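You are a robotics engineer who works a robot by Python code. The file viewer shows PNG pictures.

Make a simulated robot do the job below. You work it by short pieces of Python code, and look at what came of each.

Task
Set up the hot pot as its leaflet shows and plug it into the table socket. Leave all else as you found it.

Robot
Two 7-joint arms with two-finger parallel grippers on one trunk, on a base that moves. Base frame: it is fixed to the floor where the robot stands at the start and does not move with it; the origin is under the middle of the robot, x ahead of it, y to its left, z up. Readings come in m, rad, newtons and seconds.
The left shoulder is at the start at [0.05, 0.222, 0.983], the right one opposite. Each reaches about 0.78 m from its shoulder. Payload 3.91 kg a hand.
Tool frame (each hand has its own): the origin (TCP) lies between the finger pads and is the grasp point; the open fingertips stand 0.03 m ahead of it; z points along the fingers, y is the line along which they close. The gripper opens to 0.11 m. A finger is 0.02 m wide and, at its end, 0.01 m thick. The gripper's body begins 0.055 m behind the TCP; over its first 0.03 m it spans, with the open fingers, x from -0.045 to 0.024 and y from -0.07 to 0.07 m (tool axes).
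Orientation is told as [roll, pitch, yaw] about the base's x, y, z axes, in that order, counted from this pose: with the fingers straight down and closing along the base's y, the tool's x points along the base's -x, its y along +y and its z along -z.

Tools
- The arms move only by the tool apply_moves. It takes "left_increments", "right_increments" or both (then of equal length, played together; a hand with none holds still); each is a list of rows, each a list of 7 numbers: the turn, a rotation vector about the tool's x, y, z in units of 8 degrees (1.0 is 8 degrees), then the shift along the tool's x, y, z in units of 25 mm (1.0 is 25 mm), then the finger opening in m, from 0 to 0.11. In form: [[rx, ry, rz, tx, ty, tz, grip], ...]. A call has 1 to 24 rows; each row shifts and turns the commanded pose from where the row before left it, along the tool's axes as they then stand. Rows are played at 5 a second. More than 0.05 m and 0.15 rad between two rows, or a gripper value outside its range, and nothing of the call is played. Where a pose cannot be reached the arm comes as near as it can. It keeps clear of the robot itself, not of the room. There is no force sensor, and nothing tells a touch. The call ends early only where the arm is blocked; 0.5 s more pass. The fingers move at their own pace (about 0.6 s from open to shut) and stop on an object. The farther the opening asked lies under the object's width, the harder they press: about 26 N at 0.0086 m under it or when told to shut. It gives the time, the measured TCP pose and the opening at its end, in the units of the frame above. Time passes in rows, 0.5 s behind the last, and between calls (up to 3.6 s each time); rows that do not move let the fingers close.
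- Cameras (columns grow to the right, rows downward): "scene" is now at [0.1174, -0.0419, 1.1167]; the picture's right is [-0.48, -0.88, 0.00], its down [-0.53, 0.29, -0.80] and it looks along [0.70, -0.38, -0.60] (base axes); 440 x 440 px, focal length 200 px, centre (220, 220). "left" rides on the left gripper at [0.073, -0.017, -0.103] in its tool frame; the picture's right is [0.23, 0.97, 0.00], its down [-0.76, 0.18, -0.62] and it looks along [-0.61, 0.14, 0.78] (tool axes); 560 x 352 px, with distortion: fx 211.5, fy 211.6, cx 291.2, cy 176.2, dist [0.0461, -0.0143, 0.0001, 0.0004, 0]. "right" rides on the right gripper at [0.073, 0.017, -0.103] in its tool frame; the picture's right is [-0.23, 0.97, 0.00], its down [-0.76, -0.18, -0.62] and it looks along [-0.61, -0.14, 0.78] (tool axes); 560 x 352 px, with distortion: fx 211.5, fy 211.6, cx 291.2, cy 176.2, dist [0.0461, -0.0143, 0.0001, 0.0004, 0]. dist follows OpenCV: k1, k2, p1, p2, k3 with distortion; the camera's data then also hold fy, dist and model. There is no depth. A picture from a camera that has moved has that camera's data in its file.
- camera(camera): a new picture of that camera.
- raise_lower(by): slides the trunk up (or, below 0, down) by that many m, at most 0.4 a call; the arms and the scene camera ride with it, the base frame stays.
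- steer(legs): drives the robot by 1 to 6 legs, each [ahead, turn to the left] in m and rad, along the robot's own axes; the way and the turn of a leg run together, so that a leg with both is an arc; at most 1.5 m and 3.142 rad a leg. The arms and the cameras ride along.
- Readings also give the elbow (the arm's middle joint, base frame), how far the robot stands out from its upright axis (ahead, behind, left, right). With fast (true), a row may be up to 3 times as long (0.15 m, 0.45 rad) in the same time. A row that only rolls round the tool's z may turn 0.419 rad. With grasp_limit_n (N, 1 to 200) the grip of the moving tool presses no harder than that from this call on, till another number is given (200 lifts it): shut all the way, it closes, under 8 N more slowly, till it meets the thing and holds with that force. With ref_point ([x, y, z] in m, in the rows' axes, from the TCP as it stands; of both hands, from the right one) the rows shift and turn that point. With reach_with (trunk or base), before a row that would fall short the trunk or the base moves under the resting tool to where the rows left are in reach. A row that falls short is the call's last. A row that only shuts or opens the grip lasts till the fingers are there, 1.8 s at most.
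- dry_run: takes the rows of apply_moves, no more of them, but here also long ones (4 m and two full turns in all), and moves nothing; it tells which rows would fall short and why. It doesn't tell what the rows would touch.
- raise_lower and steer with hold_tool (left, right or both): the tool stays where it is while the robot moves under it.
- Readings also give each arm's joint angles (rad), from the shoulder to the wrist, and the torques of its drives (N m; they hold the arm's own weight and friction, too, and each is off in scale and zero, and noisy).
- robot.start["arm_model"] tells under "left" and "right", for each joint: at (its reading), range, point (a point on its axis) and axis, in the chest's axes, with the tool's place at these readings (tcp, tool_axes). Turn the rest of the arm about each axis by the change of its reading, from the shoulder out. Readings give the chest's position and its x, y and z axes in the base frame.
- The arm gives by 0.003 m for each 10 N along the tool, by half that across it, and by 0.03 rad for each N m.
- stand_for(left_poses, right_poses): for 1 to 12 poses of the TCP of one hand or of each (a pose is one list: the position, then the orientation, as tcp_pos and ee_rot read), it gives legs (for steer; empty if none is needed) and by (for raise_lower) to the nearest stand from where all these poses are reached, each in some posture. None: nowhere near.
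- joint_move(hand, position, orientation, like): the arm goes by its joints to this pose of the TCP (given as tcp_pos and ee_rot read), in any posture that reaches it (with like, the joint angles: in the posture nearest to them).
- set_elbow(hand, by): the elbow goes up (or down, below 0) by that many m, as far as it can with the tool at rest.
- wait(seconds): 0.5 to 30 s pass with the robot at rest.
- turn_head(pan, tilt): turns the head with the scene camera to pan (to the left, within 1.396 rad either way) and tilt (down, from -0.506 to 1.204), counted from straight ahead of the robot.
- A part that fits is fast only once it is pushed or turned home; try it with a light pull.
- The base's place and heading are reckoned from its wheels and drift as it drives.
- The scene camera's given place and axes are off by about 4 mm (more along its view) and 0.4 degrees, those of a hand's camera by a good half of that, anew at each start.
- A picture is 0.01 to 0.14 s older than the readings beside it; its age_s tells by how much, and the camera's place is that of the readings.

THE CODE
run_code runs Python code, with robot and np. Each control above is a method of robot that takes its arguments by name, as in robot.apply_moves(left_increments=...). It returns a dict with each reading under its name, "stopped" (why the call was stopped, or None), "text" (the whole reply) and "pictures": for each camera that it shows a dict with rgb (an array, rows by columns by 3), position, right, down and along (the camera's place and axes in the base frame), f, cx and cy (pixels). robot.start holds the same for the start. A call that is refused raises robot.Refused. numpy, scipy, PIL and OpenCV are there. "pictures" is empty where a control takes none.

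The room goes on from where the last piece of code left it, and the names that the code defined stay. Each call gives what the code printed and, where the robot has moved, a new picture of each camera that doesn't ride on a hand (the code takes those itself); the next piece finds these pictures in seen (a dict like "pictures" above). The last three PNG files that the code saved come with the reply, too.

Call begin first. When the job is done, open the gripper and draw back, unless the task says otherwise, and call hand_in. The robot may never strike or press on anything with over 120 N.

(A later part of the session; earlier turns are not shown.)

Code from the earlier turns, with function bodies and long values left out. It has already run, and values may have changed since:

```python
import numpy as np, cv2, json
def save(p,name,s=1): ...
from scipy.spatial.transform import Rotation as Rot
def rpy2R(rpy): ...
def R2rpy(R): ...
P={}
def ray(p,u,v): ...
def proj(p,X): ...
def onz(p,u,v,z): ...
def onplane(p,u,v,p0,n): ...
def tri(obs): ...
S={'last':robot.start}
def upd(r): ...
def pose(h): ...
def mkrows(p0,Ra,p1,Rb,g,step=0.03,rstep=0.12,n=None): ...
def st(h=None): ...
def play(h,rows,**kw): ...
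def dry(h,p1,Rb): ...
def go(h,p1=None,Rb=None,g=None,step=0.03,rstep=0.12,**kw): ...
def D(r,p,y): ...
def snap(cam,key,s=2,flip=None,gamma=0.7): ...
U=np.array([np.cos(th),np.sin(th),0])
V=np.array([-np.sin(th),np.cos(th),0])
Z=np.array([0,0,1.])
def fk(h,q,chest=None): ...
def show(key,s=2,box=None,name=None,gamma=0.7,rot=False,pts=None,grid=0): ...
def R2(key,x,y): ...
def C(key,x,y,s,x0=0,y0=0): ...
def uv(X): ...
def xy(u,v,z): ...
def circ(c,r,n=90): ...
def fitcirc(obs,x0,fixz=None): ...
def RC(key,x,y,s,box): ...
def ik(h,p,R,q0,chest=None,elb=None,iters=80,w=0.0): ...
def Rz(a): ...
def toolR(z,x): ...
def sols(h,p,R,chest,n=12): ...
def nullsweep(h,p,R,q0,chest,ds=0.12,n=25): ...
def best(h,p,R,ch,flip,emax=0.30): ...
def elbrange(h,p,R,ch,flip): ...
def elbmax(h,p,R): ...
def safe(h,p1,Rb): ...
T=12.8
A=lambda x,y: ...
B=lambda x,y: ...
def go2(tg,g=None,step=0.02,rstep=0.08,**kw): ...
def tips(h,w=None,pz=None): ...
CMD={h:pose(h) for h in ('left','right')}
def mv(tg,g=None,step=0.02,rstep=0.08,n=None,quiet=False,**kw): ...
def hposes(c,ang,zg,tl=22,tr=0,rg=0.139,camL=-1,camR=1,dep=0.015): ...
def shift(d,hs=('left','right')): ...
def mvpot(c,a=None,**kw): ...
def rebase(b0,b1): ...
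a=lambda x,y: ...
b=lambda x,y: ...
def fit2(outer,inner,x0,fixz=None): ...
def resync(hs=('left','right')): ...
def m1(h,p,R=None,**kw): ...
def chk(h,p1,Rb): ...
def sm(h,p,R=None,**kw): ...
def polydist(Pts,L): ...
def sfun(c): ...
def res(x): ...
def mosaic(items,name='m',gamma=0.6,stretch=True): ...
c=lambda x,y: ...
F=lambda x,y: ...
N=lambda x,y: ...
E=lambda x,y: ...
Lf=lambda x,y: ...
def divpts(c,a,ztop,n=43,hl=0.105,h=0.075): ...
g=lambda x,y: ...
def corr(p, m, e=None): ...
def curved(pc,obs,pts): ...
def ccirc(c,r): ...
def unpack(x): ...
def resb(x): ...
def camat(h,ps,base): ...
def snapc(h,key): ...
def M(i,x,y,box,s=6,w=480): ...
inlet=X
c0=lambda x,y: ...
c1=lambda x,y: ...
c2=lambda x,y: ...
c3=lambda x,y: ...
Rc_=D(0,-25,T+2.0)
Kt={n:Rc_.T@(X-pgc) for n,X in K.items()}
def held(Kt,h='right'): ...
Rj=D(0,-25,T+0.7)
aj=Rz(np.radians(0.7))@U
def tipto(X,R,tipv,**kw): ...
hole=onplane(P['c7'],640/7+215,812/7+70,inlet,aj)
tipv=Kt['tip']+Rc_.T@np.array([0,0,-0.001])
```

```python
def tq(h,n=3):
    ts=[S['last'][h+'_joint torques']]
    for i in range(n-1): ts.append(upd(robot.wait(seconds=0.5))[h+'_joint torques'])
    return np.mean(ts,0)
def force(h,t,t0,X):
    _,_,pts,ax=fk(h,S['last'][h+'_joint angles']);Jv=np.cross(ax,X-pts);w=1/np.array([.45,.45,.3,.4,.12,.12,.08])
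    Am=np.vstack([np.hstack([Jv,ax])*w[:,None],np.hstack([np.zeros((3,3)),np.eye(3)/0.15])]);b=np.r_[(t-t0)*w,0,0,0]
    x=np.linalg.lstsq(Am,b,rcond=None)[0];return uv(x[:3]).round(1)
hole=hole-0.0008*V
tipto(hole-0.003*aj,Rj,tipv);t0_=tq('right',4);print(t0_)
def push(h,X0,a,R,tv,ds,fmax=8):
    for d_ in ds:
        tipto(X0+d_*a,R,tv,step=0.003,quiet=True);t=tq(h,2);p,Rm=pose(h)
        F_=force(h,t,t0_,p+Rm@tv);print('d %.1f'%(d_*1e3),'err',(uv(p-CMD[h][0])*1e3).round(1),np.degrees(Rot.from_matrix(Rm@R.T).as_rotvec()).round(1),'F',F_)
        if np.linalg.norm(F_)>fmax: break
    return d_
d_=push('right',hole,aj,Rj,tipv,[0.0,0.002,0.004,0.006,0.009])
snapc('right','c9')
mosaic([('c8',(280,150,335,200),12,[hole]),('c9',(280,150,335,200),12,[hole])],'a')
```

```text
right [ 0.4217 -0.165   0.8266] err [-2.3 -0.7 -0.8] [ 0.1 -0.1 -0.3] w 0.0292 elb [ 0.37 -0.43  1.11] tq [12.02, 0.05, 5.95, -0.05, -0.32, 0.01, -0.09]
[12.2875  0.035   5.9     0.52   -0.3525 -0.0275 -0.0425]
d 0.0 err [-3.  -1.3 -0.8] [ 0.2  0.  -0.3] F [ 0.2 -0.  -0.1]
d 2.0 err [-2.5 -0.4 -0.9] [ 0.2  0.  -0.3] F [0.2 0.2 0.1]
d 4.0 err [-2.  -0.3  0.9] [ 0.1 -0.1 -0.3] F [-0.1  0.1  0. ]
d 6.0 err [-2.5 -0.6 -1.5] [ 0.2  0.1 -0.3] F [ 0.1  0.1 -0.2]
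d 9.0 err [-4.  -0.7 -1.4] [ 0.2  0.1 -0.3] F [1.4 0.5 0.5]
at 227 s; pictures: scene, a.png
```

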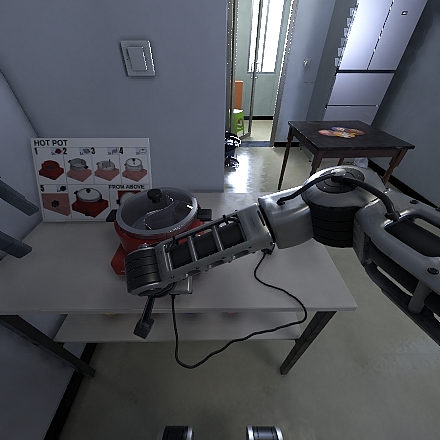

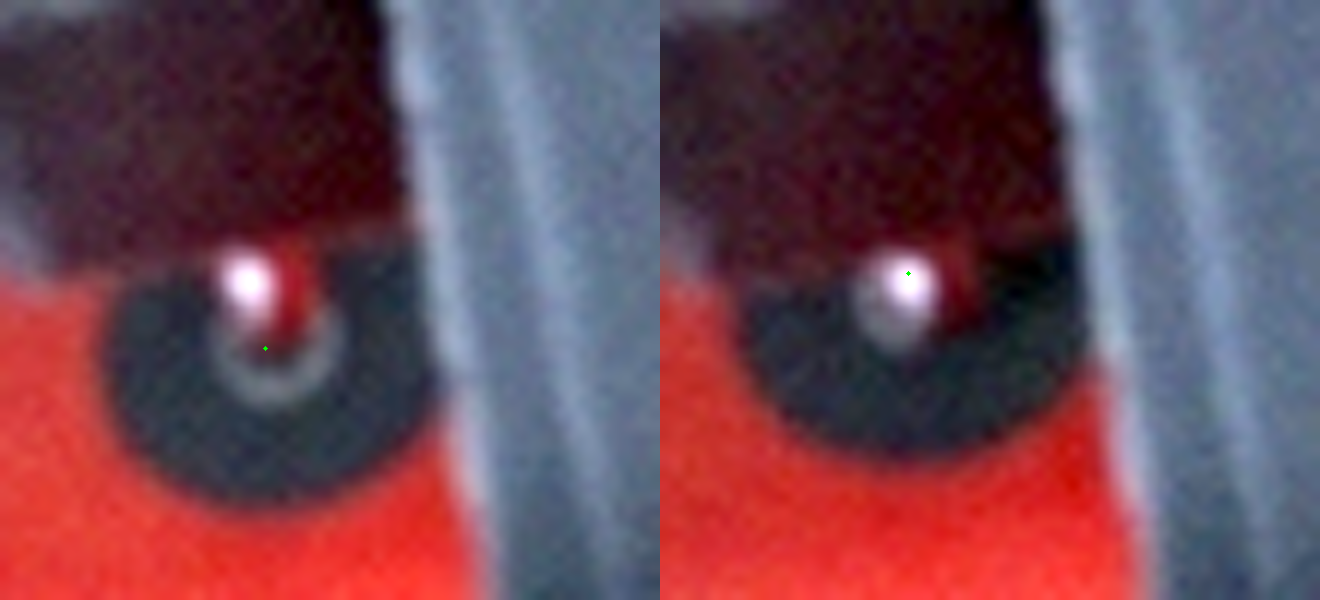

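```python
d_=push('right',hole,aj,Rj,tipv,[0.010,0.0115,0.013,0.015,0.018])
def snapavg(h,key,n=4):
    snapc(h,key);P[key]['rgb']=np.mean([P[key]['rgb']]+[robot.camera(camera=h)['pictures'][h]['rgb'] for i in range(n-1)],0)
snapavg('right','c10')
mosaic([('c9',(250,100,340,200),7,[hole]),('c10',(250,100,340,200),7,[hole])],'a')
```

```text
d 10.0 err [-4.6 -0.5 -1.3] [-0.   0.4 -0.4] F [3.1 1.6 2. ]
d 11.5 err [-4.5 -0.9 -1.2] [-0.2  0.6 -0.6] F [4.9 2.3 2.5]
d 13.0 err [-2.1 -0.6 -1.2] [-0.1  0.6 -0.6] F [1.7 2.  5.4]
d 15.0 err [-1.8 -1.8 -2.8] [-0.1  0.5 -0.6] F [1.6 1.9 5.4]
d 18.0 err [-3.7  0.2 -1.2] [-0.1  0.6 -0.6] F [3.3 2.4 4.9]
at 232 s; pictures: scene, a.png
```

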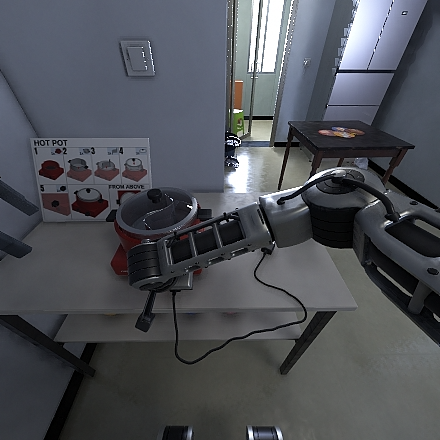

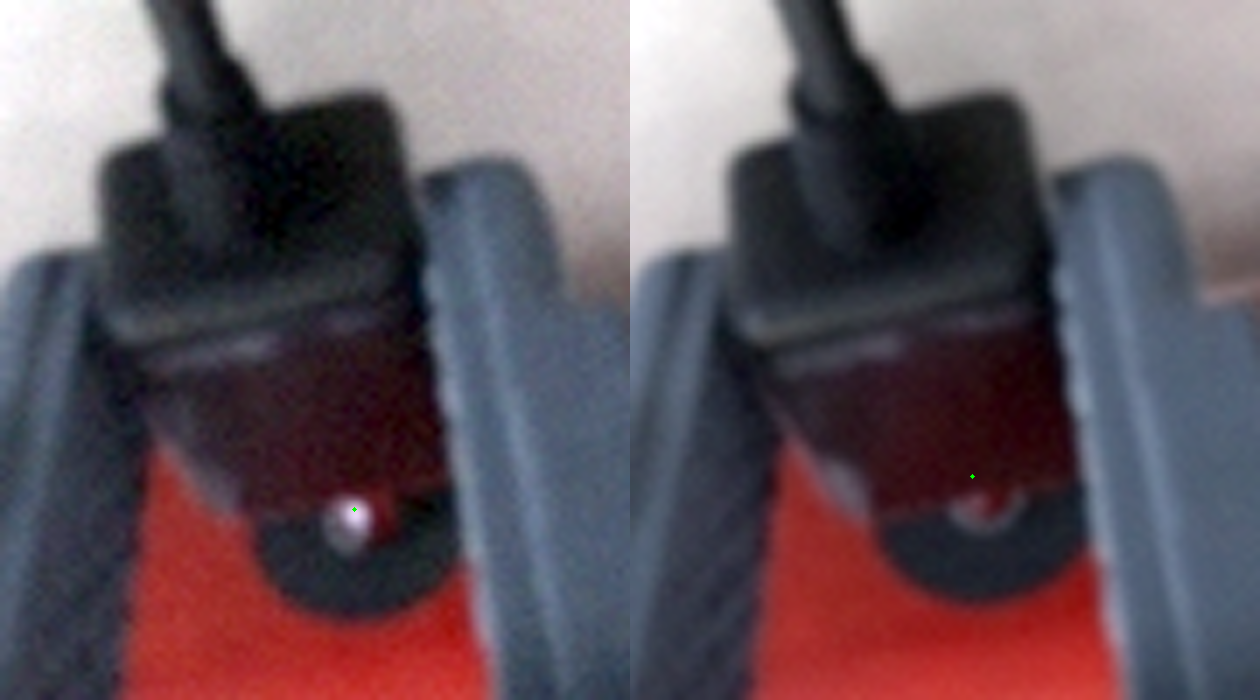

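```python
hole=hole-0.0015*Z-0.001*V
d_=push('right',hole,aj,Rj,tipv,[0.018,0.021,0.024,0.027,0.029,0.031,0.033],fmax=10)
snapavg('right','c11')
mosaic([('c10',(250,100,340,200),7,[hole]),('c11',(250,100,340,200),7,[hole])],'a')
```

```text
d 18.0 err [-3.5 -0.1 -0.8] [ 0.1  0.3 -0.4] F [2.8 1.1 0.6]
d 21.0 err [-3.4  0.  -0.4] [ 0.   0.4 -0.2] F [3.2 1.3 2.4]
d 24.0 err [-3.3 -0.5 -0.8] [ 0.   0.4 -0.1] F [3.4 1.  2.4]
d 27.0 err [-4.2 -0.  -0.5] [-0.2  0.6 -0.6] F [6.2 3.1 2. ]
d 29.0 err [-5.3  0.4 -0.8] [-0.2  0.7 -0.6] F [8.8 4.  1.6]
d 31.0 err [-7.2  0.4  0.1] [-0.2  0.7 -0.7] F [10.8  4.3  1.1]
at 238 s; pictures: scene, a.png
```

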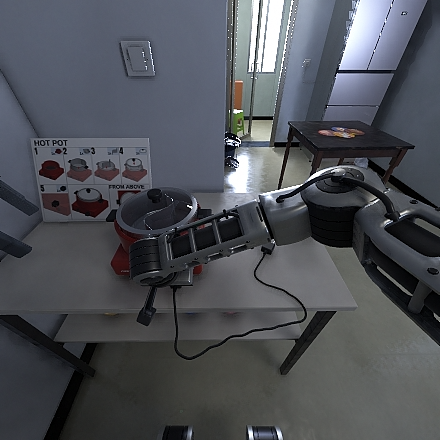

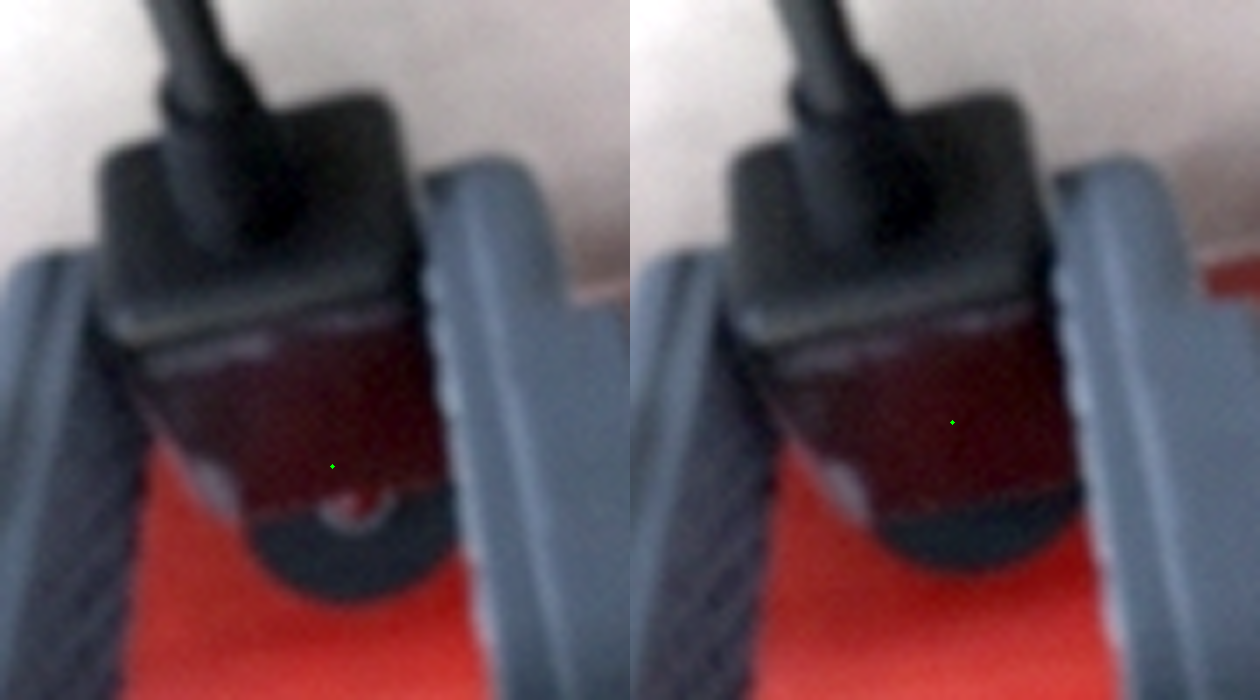

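```python
sm('left',xy(0.42,0.03,0.97),D(0,-40,T-85),g=0.02,step=0.025,rstep=0.1)
sm('left',xy(0.44,-0.015,0.91),D(0,-48,T-90),step=0.015)
snapavg('left','l20');show('l20',2,rot=True,name='a',gamma=0.6)
q=proj(P['l20'],hole)[0];print(q);bq=(int(q[0])-50,max(0,int(q[1])-40),int(q[0])+50,int(q[1])+40)
show('l20',10,box=bq,rot=True,name='b',gamma=0.55)
```

```text
left [0.4195 0.028  0.9671] err [-0.5 -2.  -2.9] [ 0.1 -0.3  0.2] w 0.0199 elb [0.13 0.24 1.13] tq [6.55, 1.46, 4.25, -0.61, 0.6, 0.22, -0.01]
left [ 0.4396 -0.0134  0.907 ] err [-0.4  1.6 -3. ] [-0.4 -0.   0.3] w 0.0199 elb [0.18 0.23 1.11] tq [8.21, 3.03, 4.58, 0.56, 0.6, 0.07, 0.02]
[323.9976 105.989 ]
at 242 s; pictures: scene, a.png, b.png
```

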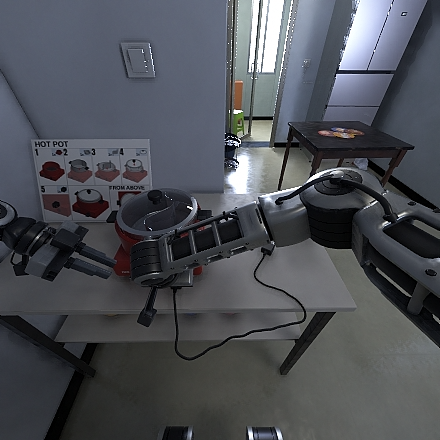

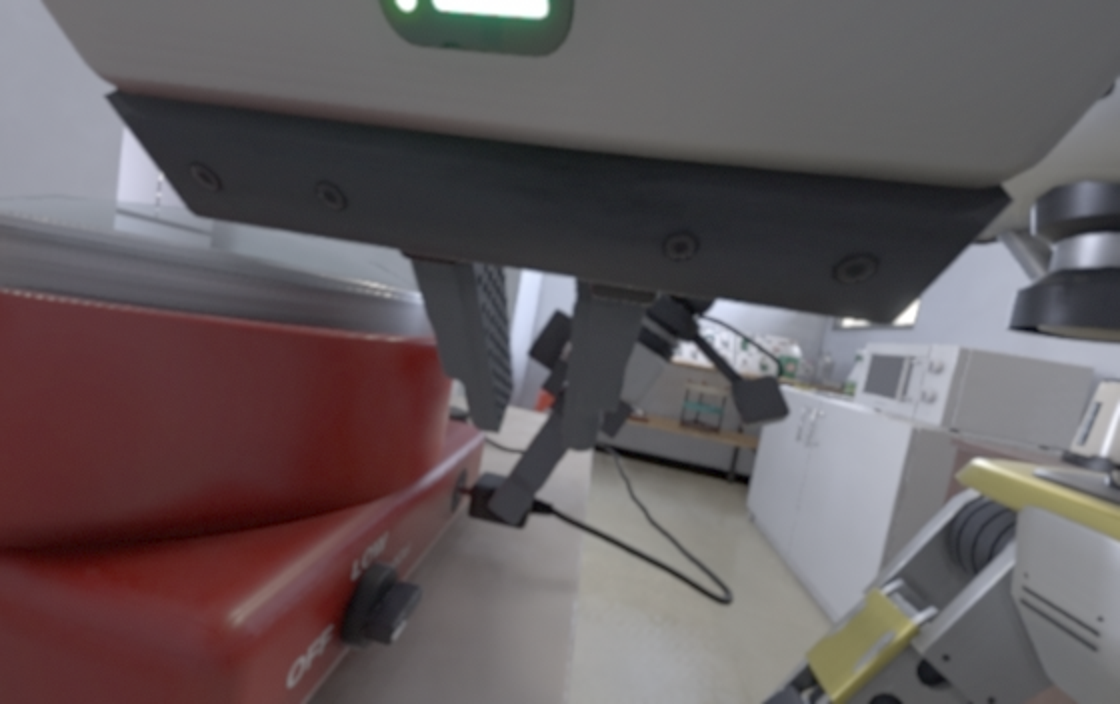

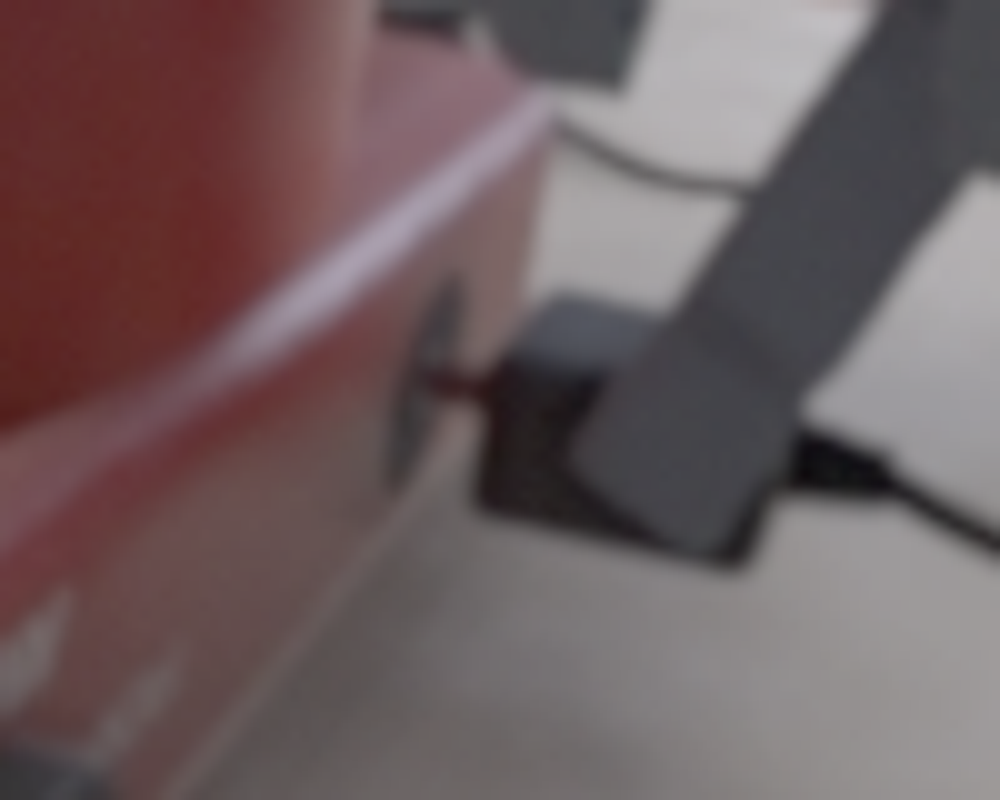

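```python
def gray(p): return cv2.cvtColor(np.asarray(p['rgb']).astype(np.float32),cv2.COLOR_RGB2GRAY)
def imshift(a,b,box):
    A_=gray(a)[box[1]:box[3],box[0]:box[2]];B_=gray(b)[box[1]:box[3],box[0]:box[2]]
    Wm=np.eye(2,3,dtype=np.float32);_,Wm=cv2.findTransformECC(A_,B_,Wm,cv2.MOTION_TRANSLATION,(3,100,1e-5),None,3);return Wm[:,2].round(2)
kb=(345,15,420,80)
hole=hole-0.0015*V
for dd in (0.031,0.033,0.035):
    push('right',hole,aj,Rj,tipv,[dd],fmax=20);snapavg('left','l21',2);print('  base shift px',imshift(P['l20'],P['l21'],kb))
show('l21',10,box=bq,rot=True,name='b',gamma=0.55)
```

```text
d 31.0 err [-6.9  1.5  0.1] [-0.   0.8 -0.4] F [9.5 1.3 2. ]
  base shift px [-0.6  -0.33]
d 33.0 err [-8.5  0.4 -0.6] [-0.1  1.  -0.3] F [13.9  1.9  1.4]
  base shift px [-0.12 -0.48]
d 35.0 err [-10.1   0.4  -0.5] [-0.1  1.  -0.3] F [15.6  2.1  1.9]
  base shift px [-0.03 -0.6 ]
at 245 s; pictures: scene, b.png
```

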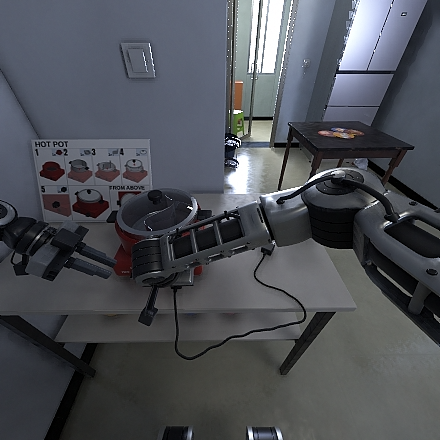

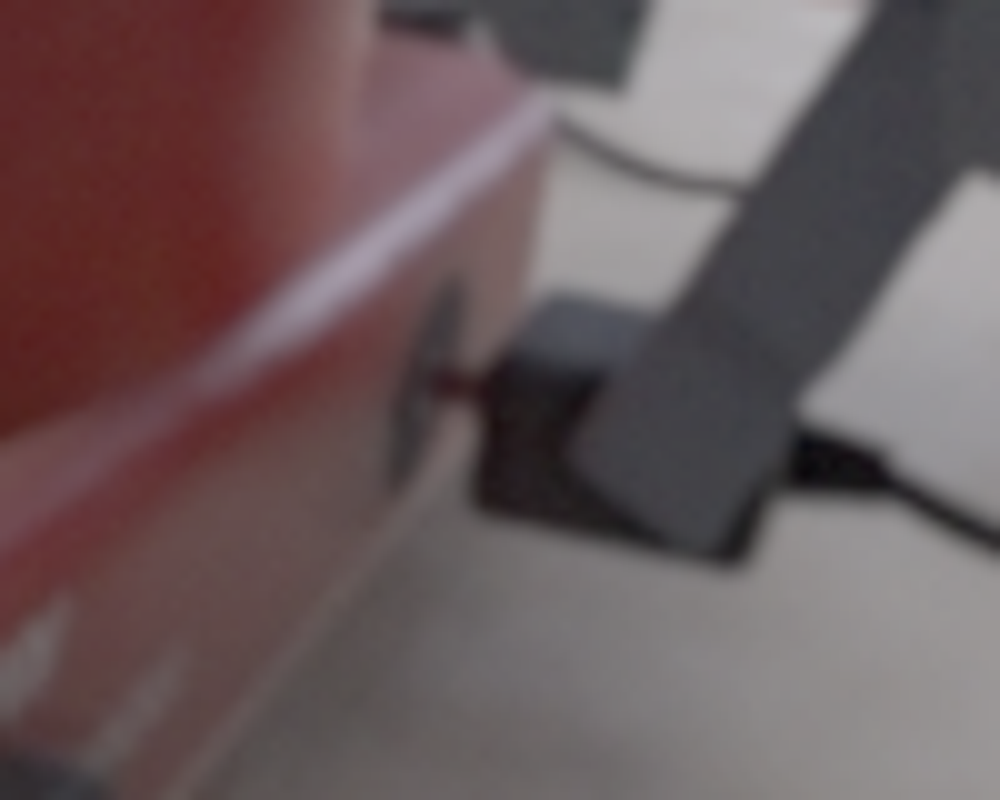

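```python
show('r7',7,box=(40,0,150,130),name='a',gamma=0.55)
Xb=hole-0.012*aj+0.014*V-0.011*Z
q=proj(P['l21'],[Xb,Xb-0.038*aj]);print(np.degrees(np.arctan2(*(q[0]-q[1])[::-1])),q)
mosaic([('l21',(285,80,345,130),16,None)],'b')
for k in ('i0','i1','i2','i3'): P[k+'_']=P[k]
# front lower edge of the base in i1 / i2 and s28
for k,o in dict(i1=[R2('i1',110,510),R2('i1',600,408)],i2=[R2('i2',290,548),R2('i2',690,456)],s28=[C('s28',295,688,2.5),C('s28',498,687,2.5)]).items():
    a_,b_=[uv(onz(P[kk],u,v,0.77)) for kk,u,v in o];print(k,a_,b_,np.degrees(np.arctan2(b_[0]-a_[0],a_[1]-b_[1])))
```

```text
13.461972700113888 [[319.5096  92.1729]
 [291.0481  85.3598]]
i1 [0.5034 0.0121 0.77  ] [ 0.5031 -0.2082  0.77  ] -0.07527390930863107
i2 [0.5031 0.0098 0.77  ] [ 0.5023 -0.2191  0.77  ] -0.20686336460340052
s28 [0.5024 0.0106 0.77  ] [ 0.5    -0.2229  0.77  ] -0.5810010723462549
at 245 s; pictures: a.png, b.png
```

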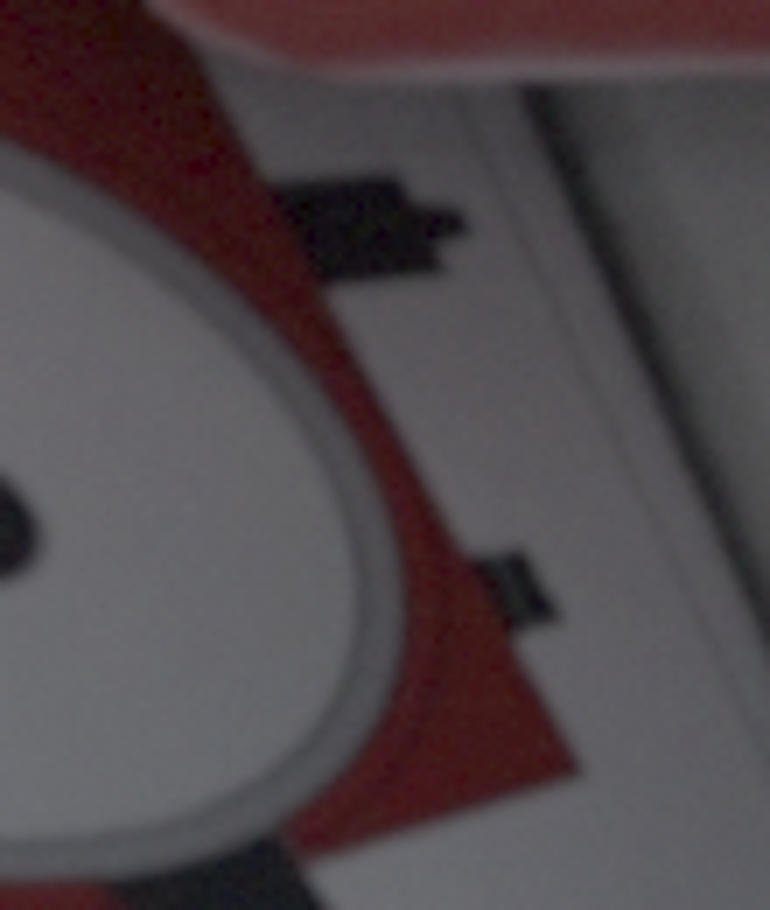

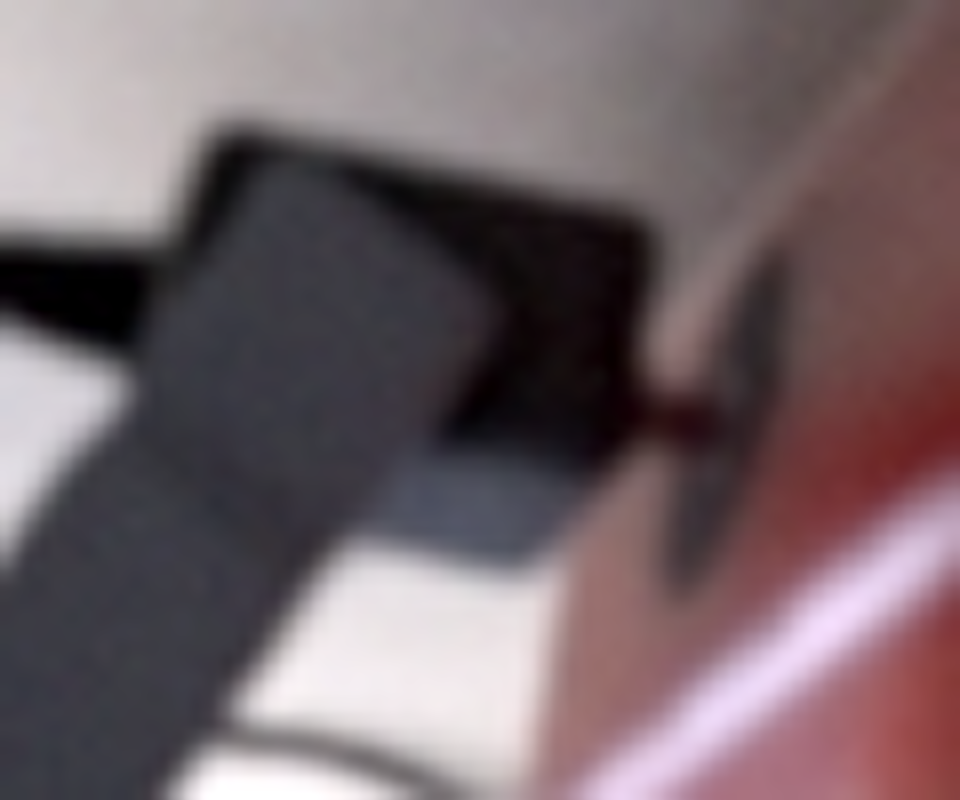

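```python
ref=tipv-Rj.T@aj*0.014
Xr=CMD['right'][0]+Rj@ref
Rj=D(0,-26,T+0.0);aj=U.copy()
tipto(Xr,Rj,ref)
tipv=ref+Rj.T@aj*0.014;hole=CMD['right'][0]+Rj@tipv-0.035*aj
for dd in (0.035,0.037,0.039,0.041):
    push('right',hole,aj,Rj,tipv,[dd],fmax=40);snapavg('left','l21',2);sh=imshift(P['l20'],P['l21'],kb);print('  base shift px',sh)
    if abs(sh[0])>1.5: break
show('l21',10,box=bq,rot=True,name='b',gamma=0.55)
```

```text
right [ 0.456  -0.1661  0.8257] err [-5.6 -0.3  0.7] [-0.   1.1  0.2] w 0.0292 elb [ 0.37 -0.43  1.11] tq [17.59, 2.0, 6.23, -3.41, -2.29, -0.43, -0.04]
d 35.0 err [-5.6 -0.2  0.6] [-0.   1.   0.2] F [8.5 0.  3.4]
  base shift px [-0.78 -0.16]
d 37.0 err [-6.4  0.9  0.5] [-0.2  1.2  0.3] F [9.  0.  4.2]
  base shift px [-0.79 -0.3 ]
d 39.0 err [-5.4  0.2 -0.4] [-0.1  0.9  0.1] F [8.6 0.2 2.8]
  base shift px [-0.73 -0.33]
d 41.0 err [-6.8  1.2 -0.6] [-0.1  0.9  0.1] F [9.1 0.4 2.2]
  base shift px [-0.72 -0.44]
at 250 s; pictures: scene, b.png
```

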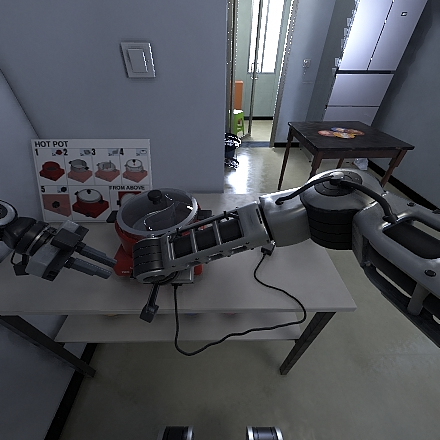

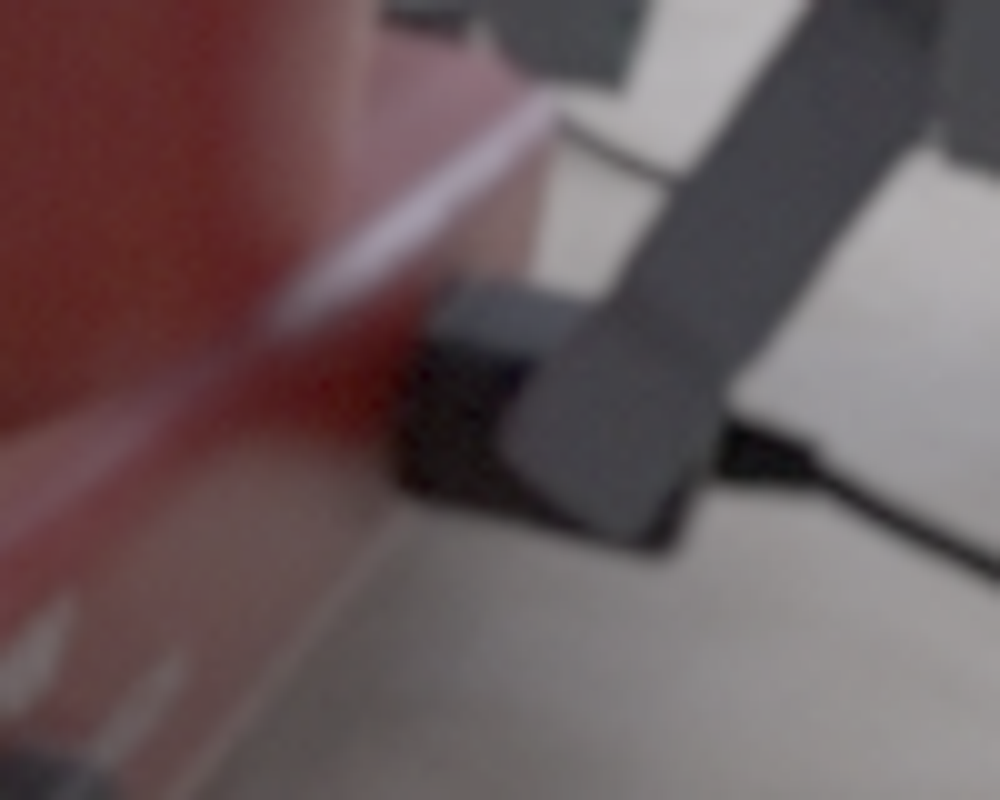

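```python
for dd in (0.0425,0.044,0.0455,0.047,0.0485):
    tipto(hole+dd*aj,Rj,tipv,quiet=True);t=tq('right',2);p,Rm=pose('right');F_=force('right',t,t0_,p+Rm@tipv)
    snapavg('left','l22',2);sh=imshift(P['l20'],P['l22'],kb);print(dd,uv(p),(uv(p-CMD['right'][0])*1e3).round(1),F_,'base',sh,'conn',imshift(P['l21'],P['l22'],(285,80,322,100)))
    if F_[0]>15.5 or abs(sh[0])>1.5: break
show('l22',10,box=bq,rot=True,name='b',gamma=0.55)
snapavg('right','c12');mosaic([('c11',(250,100,340,200),7,None),('c12',(250,100,340,200),7,None)],'a')
```

```text
0.0425 [ 0.461  -0.1643  0.8244] [-8.2  1.4 -0.6] [12.5  2.7  2. ] base [-0.27 -0.8 ] conn [ 0.33 -0.13]
0.044 [ 0.4611 -0.1642  0.8245] [-9.5  1.5 -0.5] [14.9  3.4  1.5] base [-0.16 -0.88] conn [ 0.44 -0.18]
0.0455 [ 0.4611 -0.1643  0.8246] [-11.1   1.4  -0.4] [18.1  2.8  1.2] base [ 0.07 -0.92] conn [ 0.52 -0.15]
at 253 s; pictures: scene, b.png, a.png
```

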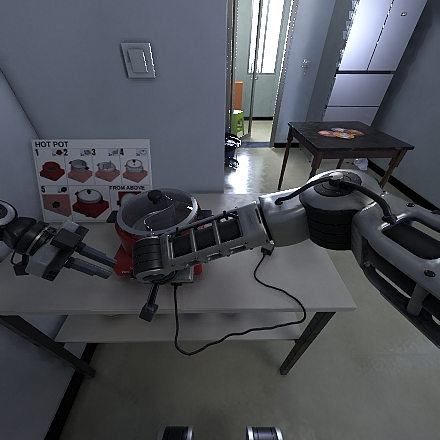

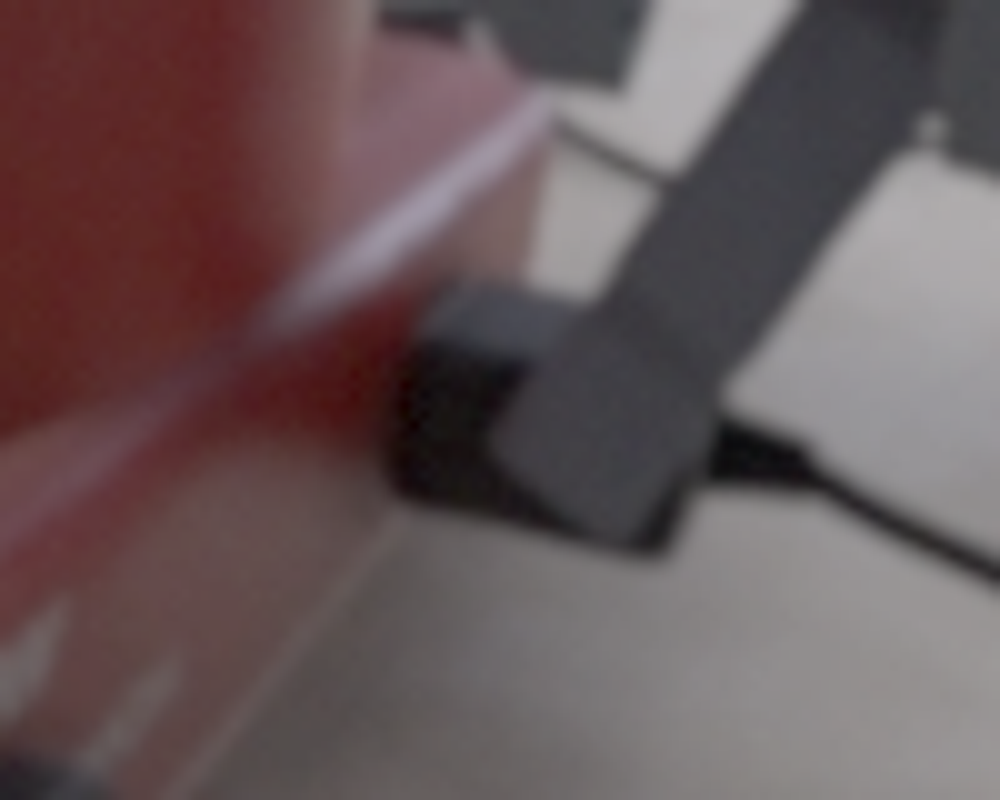

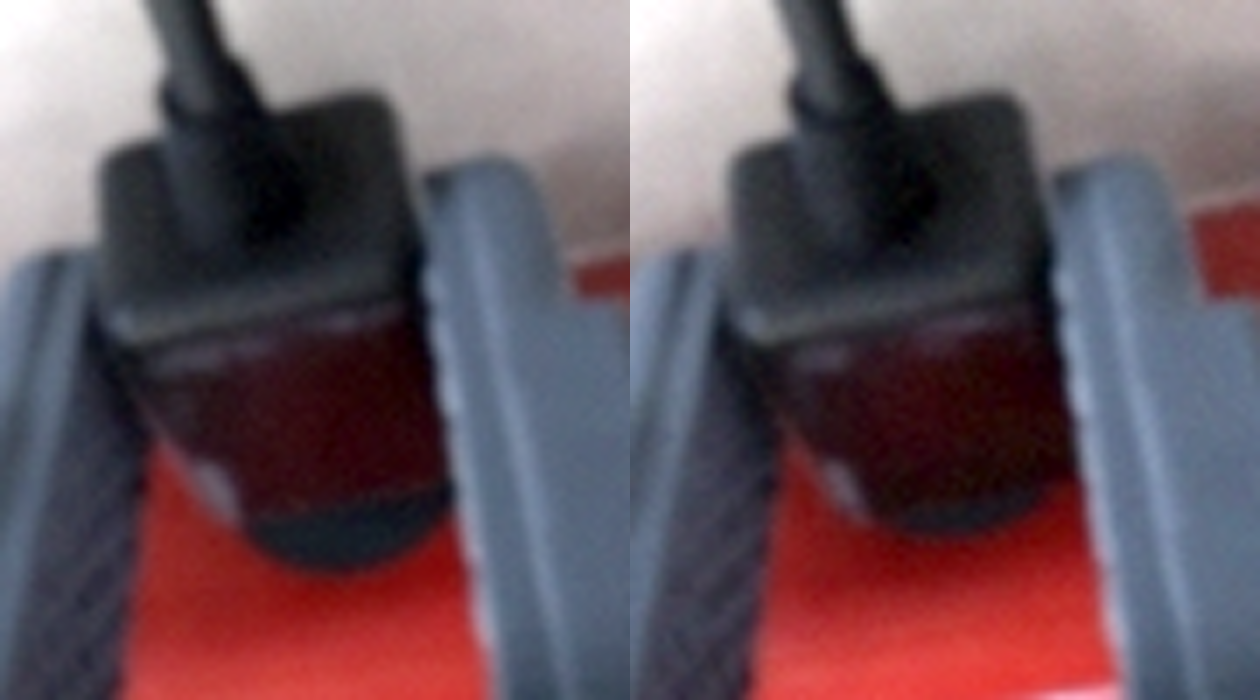

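```python
for dd in (0.039,0.036,0.0335,0.0365):
    tipto(hole+dd*aj-0.0005*V-0.0005*Z,Rj,tipv,quiet=True);t=tq('right',2);p,Rm=pose('right');F_=force('right',t,t0_,p+Rm@tipv)
    snapavg('left','l23',2);print(dd,uv(p),F_,'base',imshift(P['l22'],P['l23'],kb),'conn',imshift(P['l22'],P['l23'],(285,80,322,100)))
m1('right',CMD['right'][0],g=0.05,n=1)
m1('right',CMD['right'][0]-0.06*Rj[:,2],step=0.012)
snapavg('left','l24',3);print('after release',imshift(P['l22'],P['l24'],kb))
show('l24',10,box=bq,rot=True,name='b',gamma=0.55)
snapavg('right','c13',2);show('c13',4,box=(150,0,450,220),rot=True,name='a',gamma=0.55)
```

```text
0.039 [ 0.4609 -0.1645  0.8243] [7.3 0.  2.2] base [-0.96  0.51] conn [-0.37  0.19]
0.036 [ 0.4608 -0.1646  0.824 ] [ 0.5 -2.4  3.5] base [-1.58  1.01] conn [-0.76  0.2 ]
0.0335 [ 0.4612 -0.1646  0.8228] [-4.7 -4.   4.3] base [-1.96  1.27] conn [-0.86  0.02]
0.0365 [ 0.4613 -0.1646  0.8231] [ 2.  -2.2  3.1] base [-1.28  0.92] conn [-0.37  0.05]
right [ 0.4626 -0.167   0.8257] err [-0.5 -0.8  1.2] [ 0.3 -0.2 -0.2] w 0.0497 elb [ 0.37 -0.43  1.1 ] tq [13.13, -0.45, 5.18, 0.26, -0.36, -0.11, 0.05]
right [ 0.4351 -0.1667  0.8779] err [-1.7 -0.5 -0.5] [ 0.3 -0.1 -0.1] w 0.0497 elb [ 0.37 -0.44  1.14] tq [13.15, 0.56, 6.07, 0.32, -0.3, -0.15, 0.01]
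after release [-1.01  0.22]
at 259 s; pictures: scene, b.png, a.png
```

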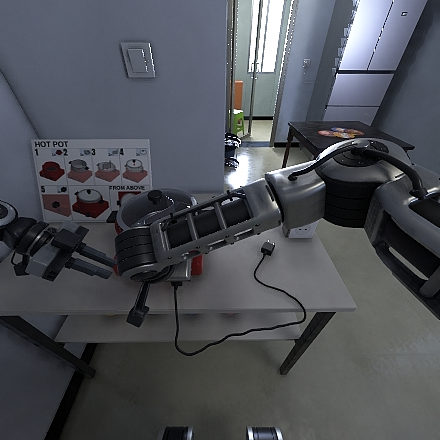

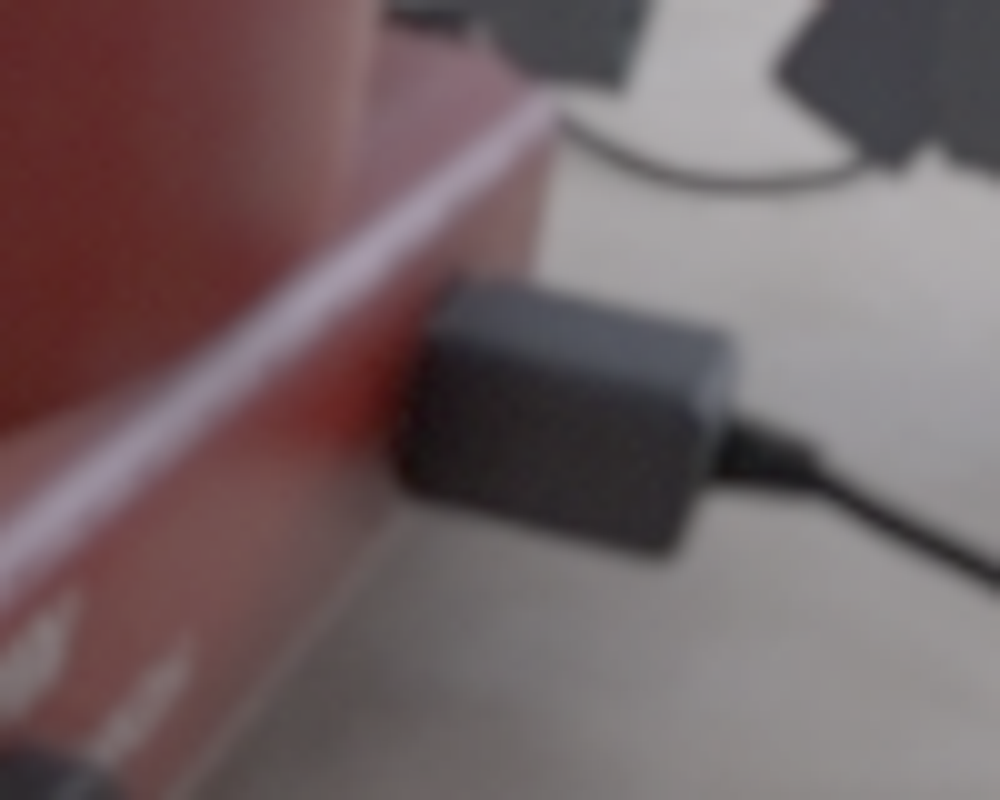

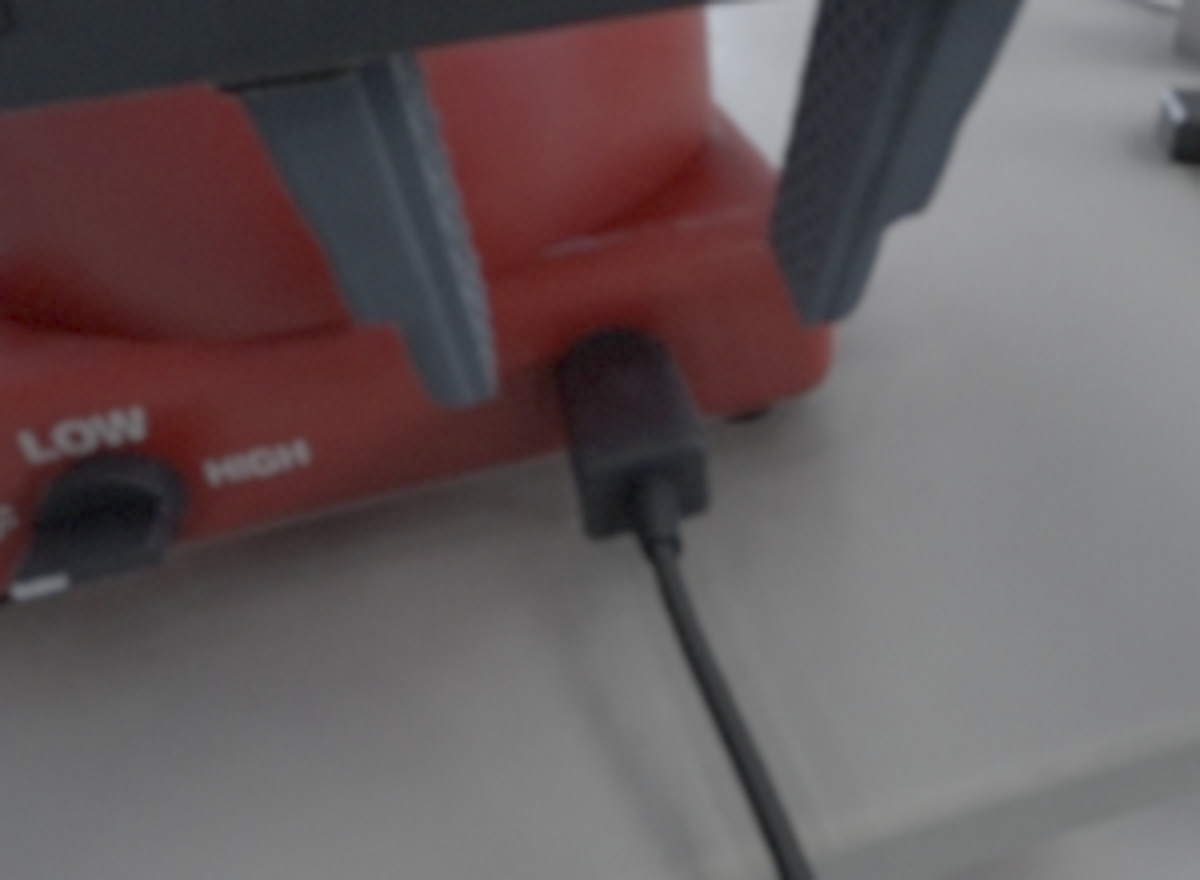

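```python
sm('left',xy(0.40,0.02,1.02),step=0.025)
Rp=D(0,-25,T)
sm('right',xy(0.42,-0.30,0.93),Rp,g=0.08,step=0.025)
sm('right',xy(0.53,-0.47,0.90),step=0.03);snapavg('right','p0',2)
sm('right',xy(0.60,-0.64,0.86),step=0.03);snapavg('right','k0',2)
sm('right',xy(0.615,-0.565,0.84),step=0.03);snapavg('right','k1',2)
sm('right',xy(0.60,-0.50,0.87),step=0.03);snapavg('right','k2',2)
show('p0',2,rot=True,gamma=0.6,name='a');show('k0',2,rot=True,gamma=0.6,name='b');show('k1',2,rot=True,gamma=0.6,name='c')
```

```text
left [0.3995 0.0194 1.0178] err [-0.5 -0.6 -2.2] [-0.  -0.  -0.1] w 0.0199 elb [0.13 0.24 1.14] tq [6.63, 1.42, 5.04, -0.13, 0.74, -0.02, -0.02]
right [ 0.4177 -0.2997  0.9311] err [-2.3  0.3  1.1] [0.2 0.2 0.1] w 0.0801 elb [ 0.37 -0.57  1.19] tq [12.42, 0.53, 5.75, -0.43, -0.23, -0.16, -0.08]
right [ 0.5268 -0.4717  0.8991] err [-3.2 -1.7 -0.9] [-0.   0.3  0.1] w 0.0801 elb [ 0.3  -0.7   1.16] tq [13.27, -0.39, 6.44, 0.23, -0.28, 0.07, -0.02]
right [ 0.5957 -0.6427  0.8593] err [-4.3 -2.7 -0.7] [0.1 0.2 0.1] w 0.0801 elb [ 0.26 -0.73  1.14] tq [14.06, -0.23, 5.55, -0.08, -0.16, 0.27, -0.01]
right [ 0.6113 -0.5655  0.8386] err [-3.7 -0.5 -1.4] [-0.   0.3 -0.1] w 0.0801 elb [ 0.3  -0.7   1.13] tq [15.05, 0.68, 6.08, -0.21, -0.22, 0.3, 0.02]
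right [ 0.5956 -0.5008  0.8715] err [-4.4 -0.8  1.5] [-0.   0.2 -0. ] w 0.0801 elb [ 0.32 -0.68  1.15] tq [14.98, 0.33, 6.15, -0.07, -0.13, 0.27, -0.08]
at 268 s; pictures: scene, a.png, b.png, c.png
```

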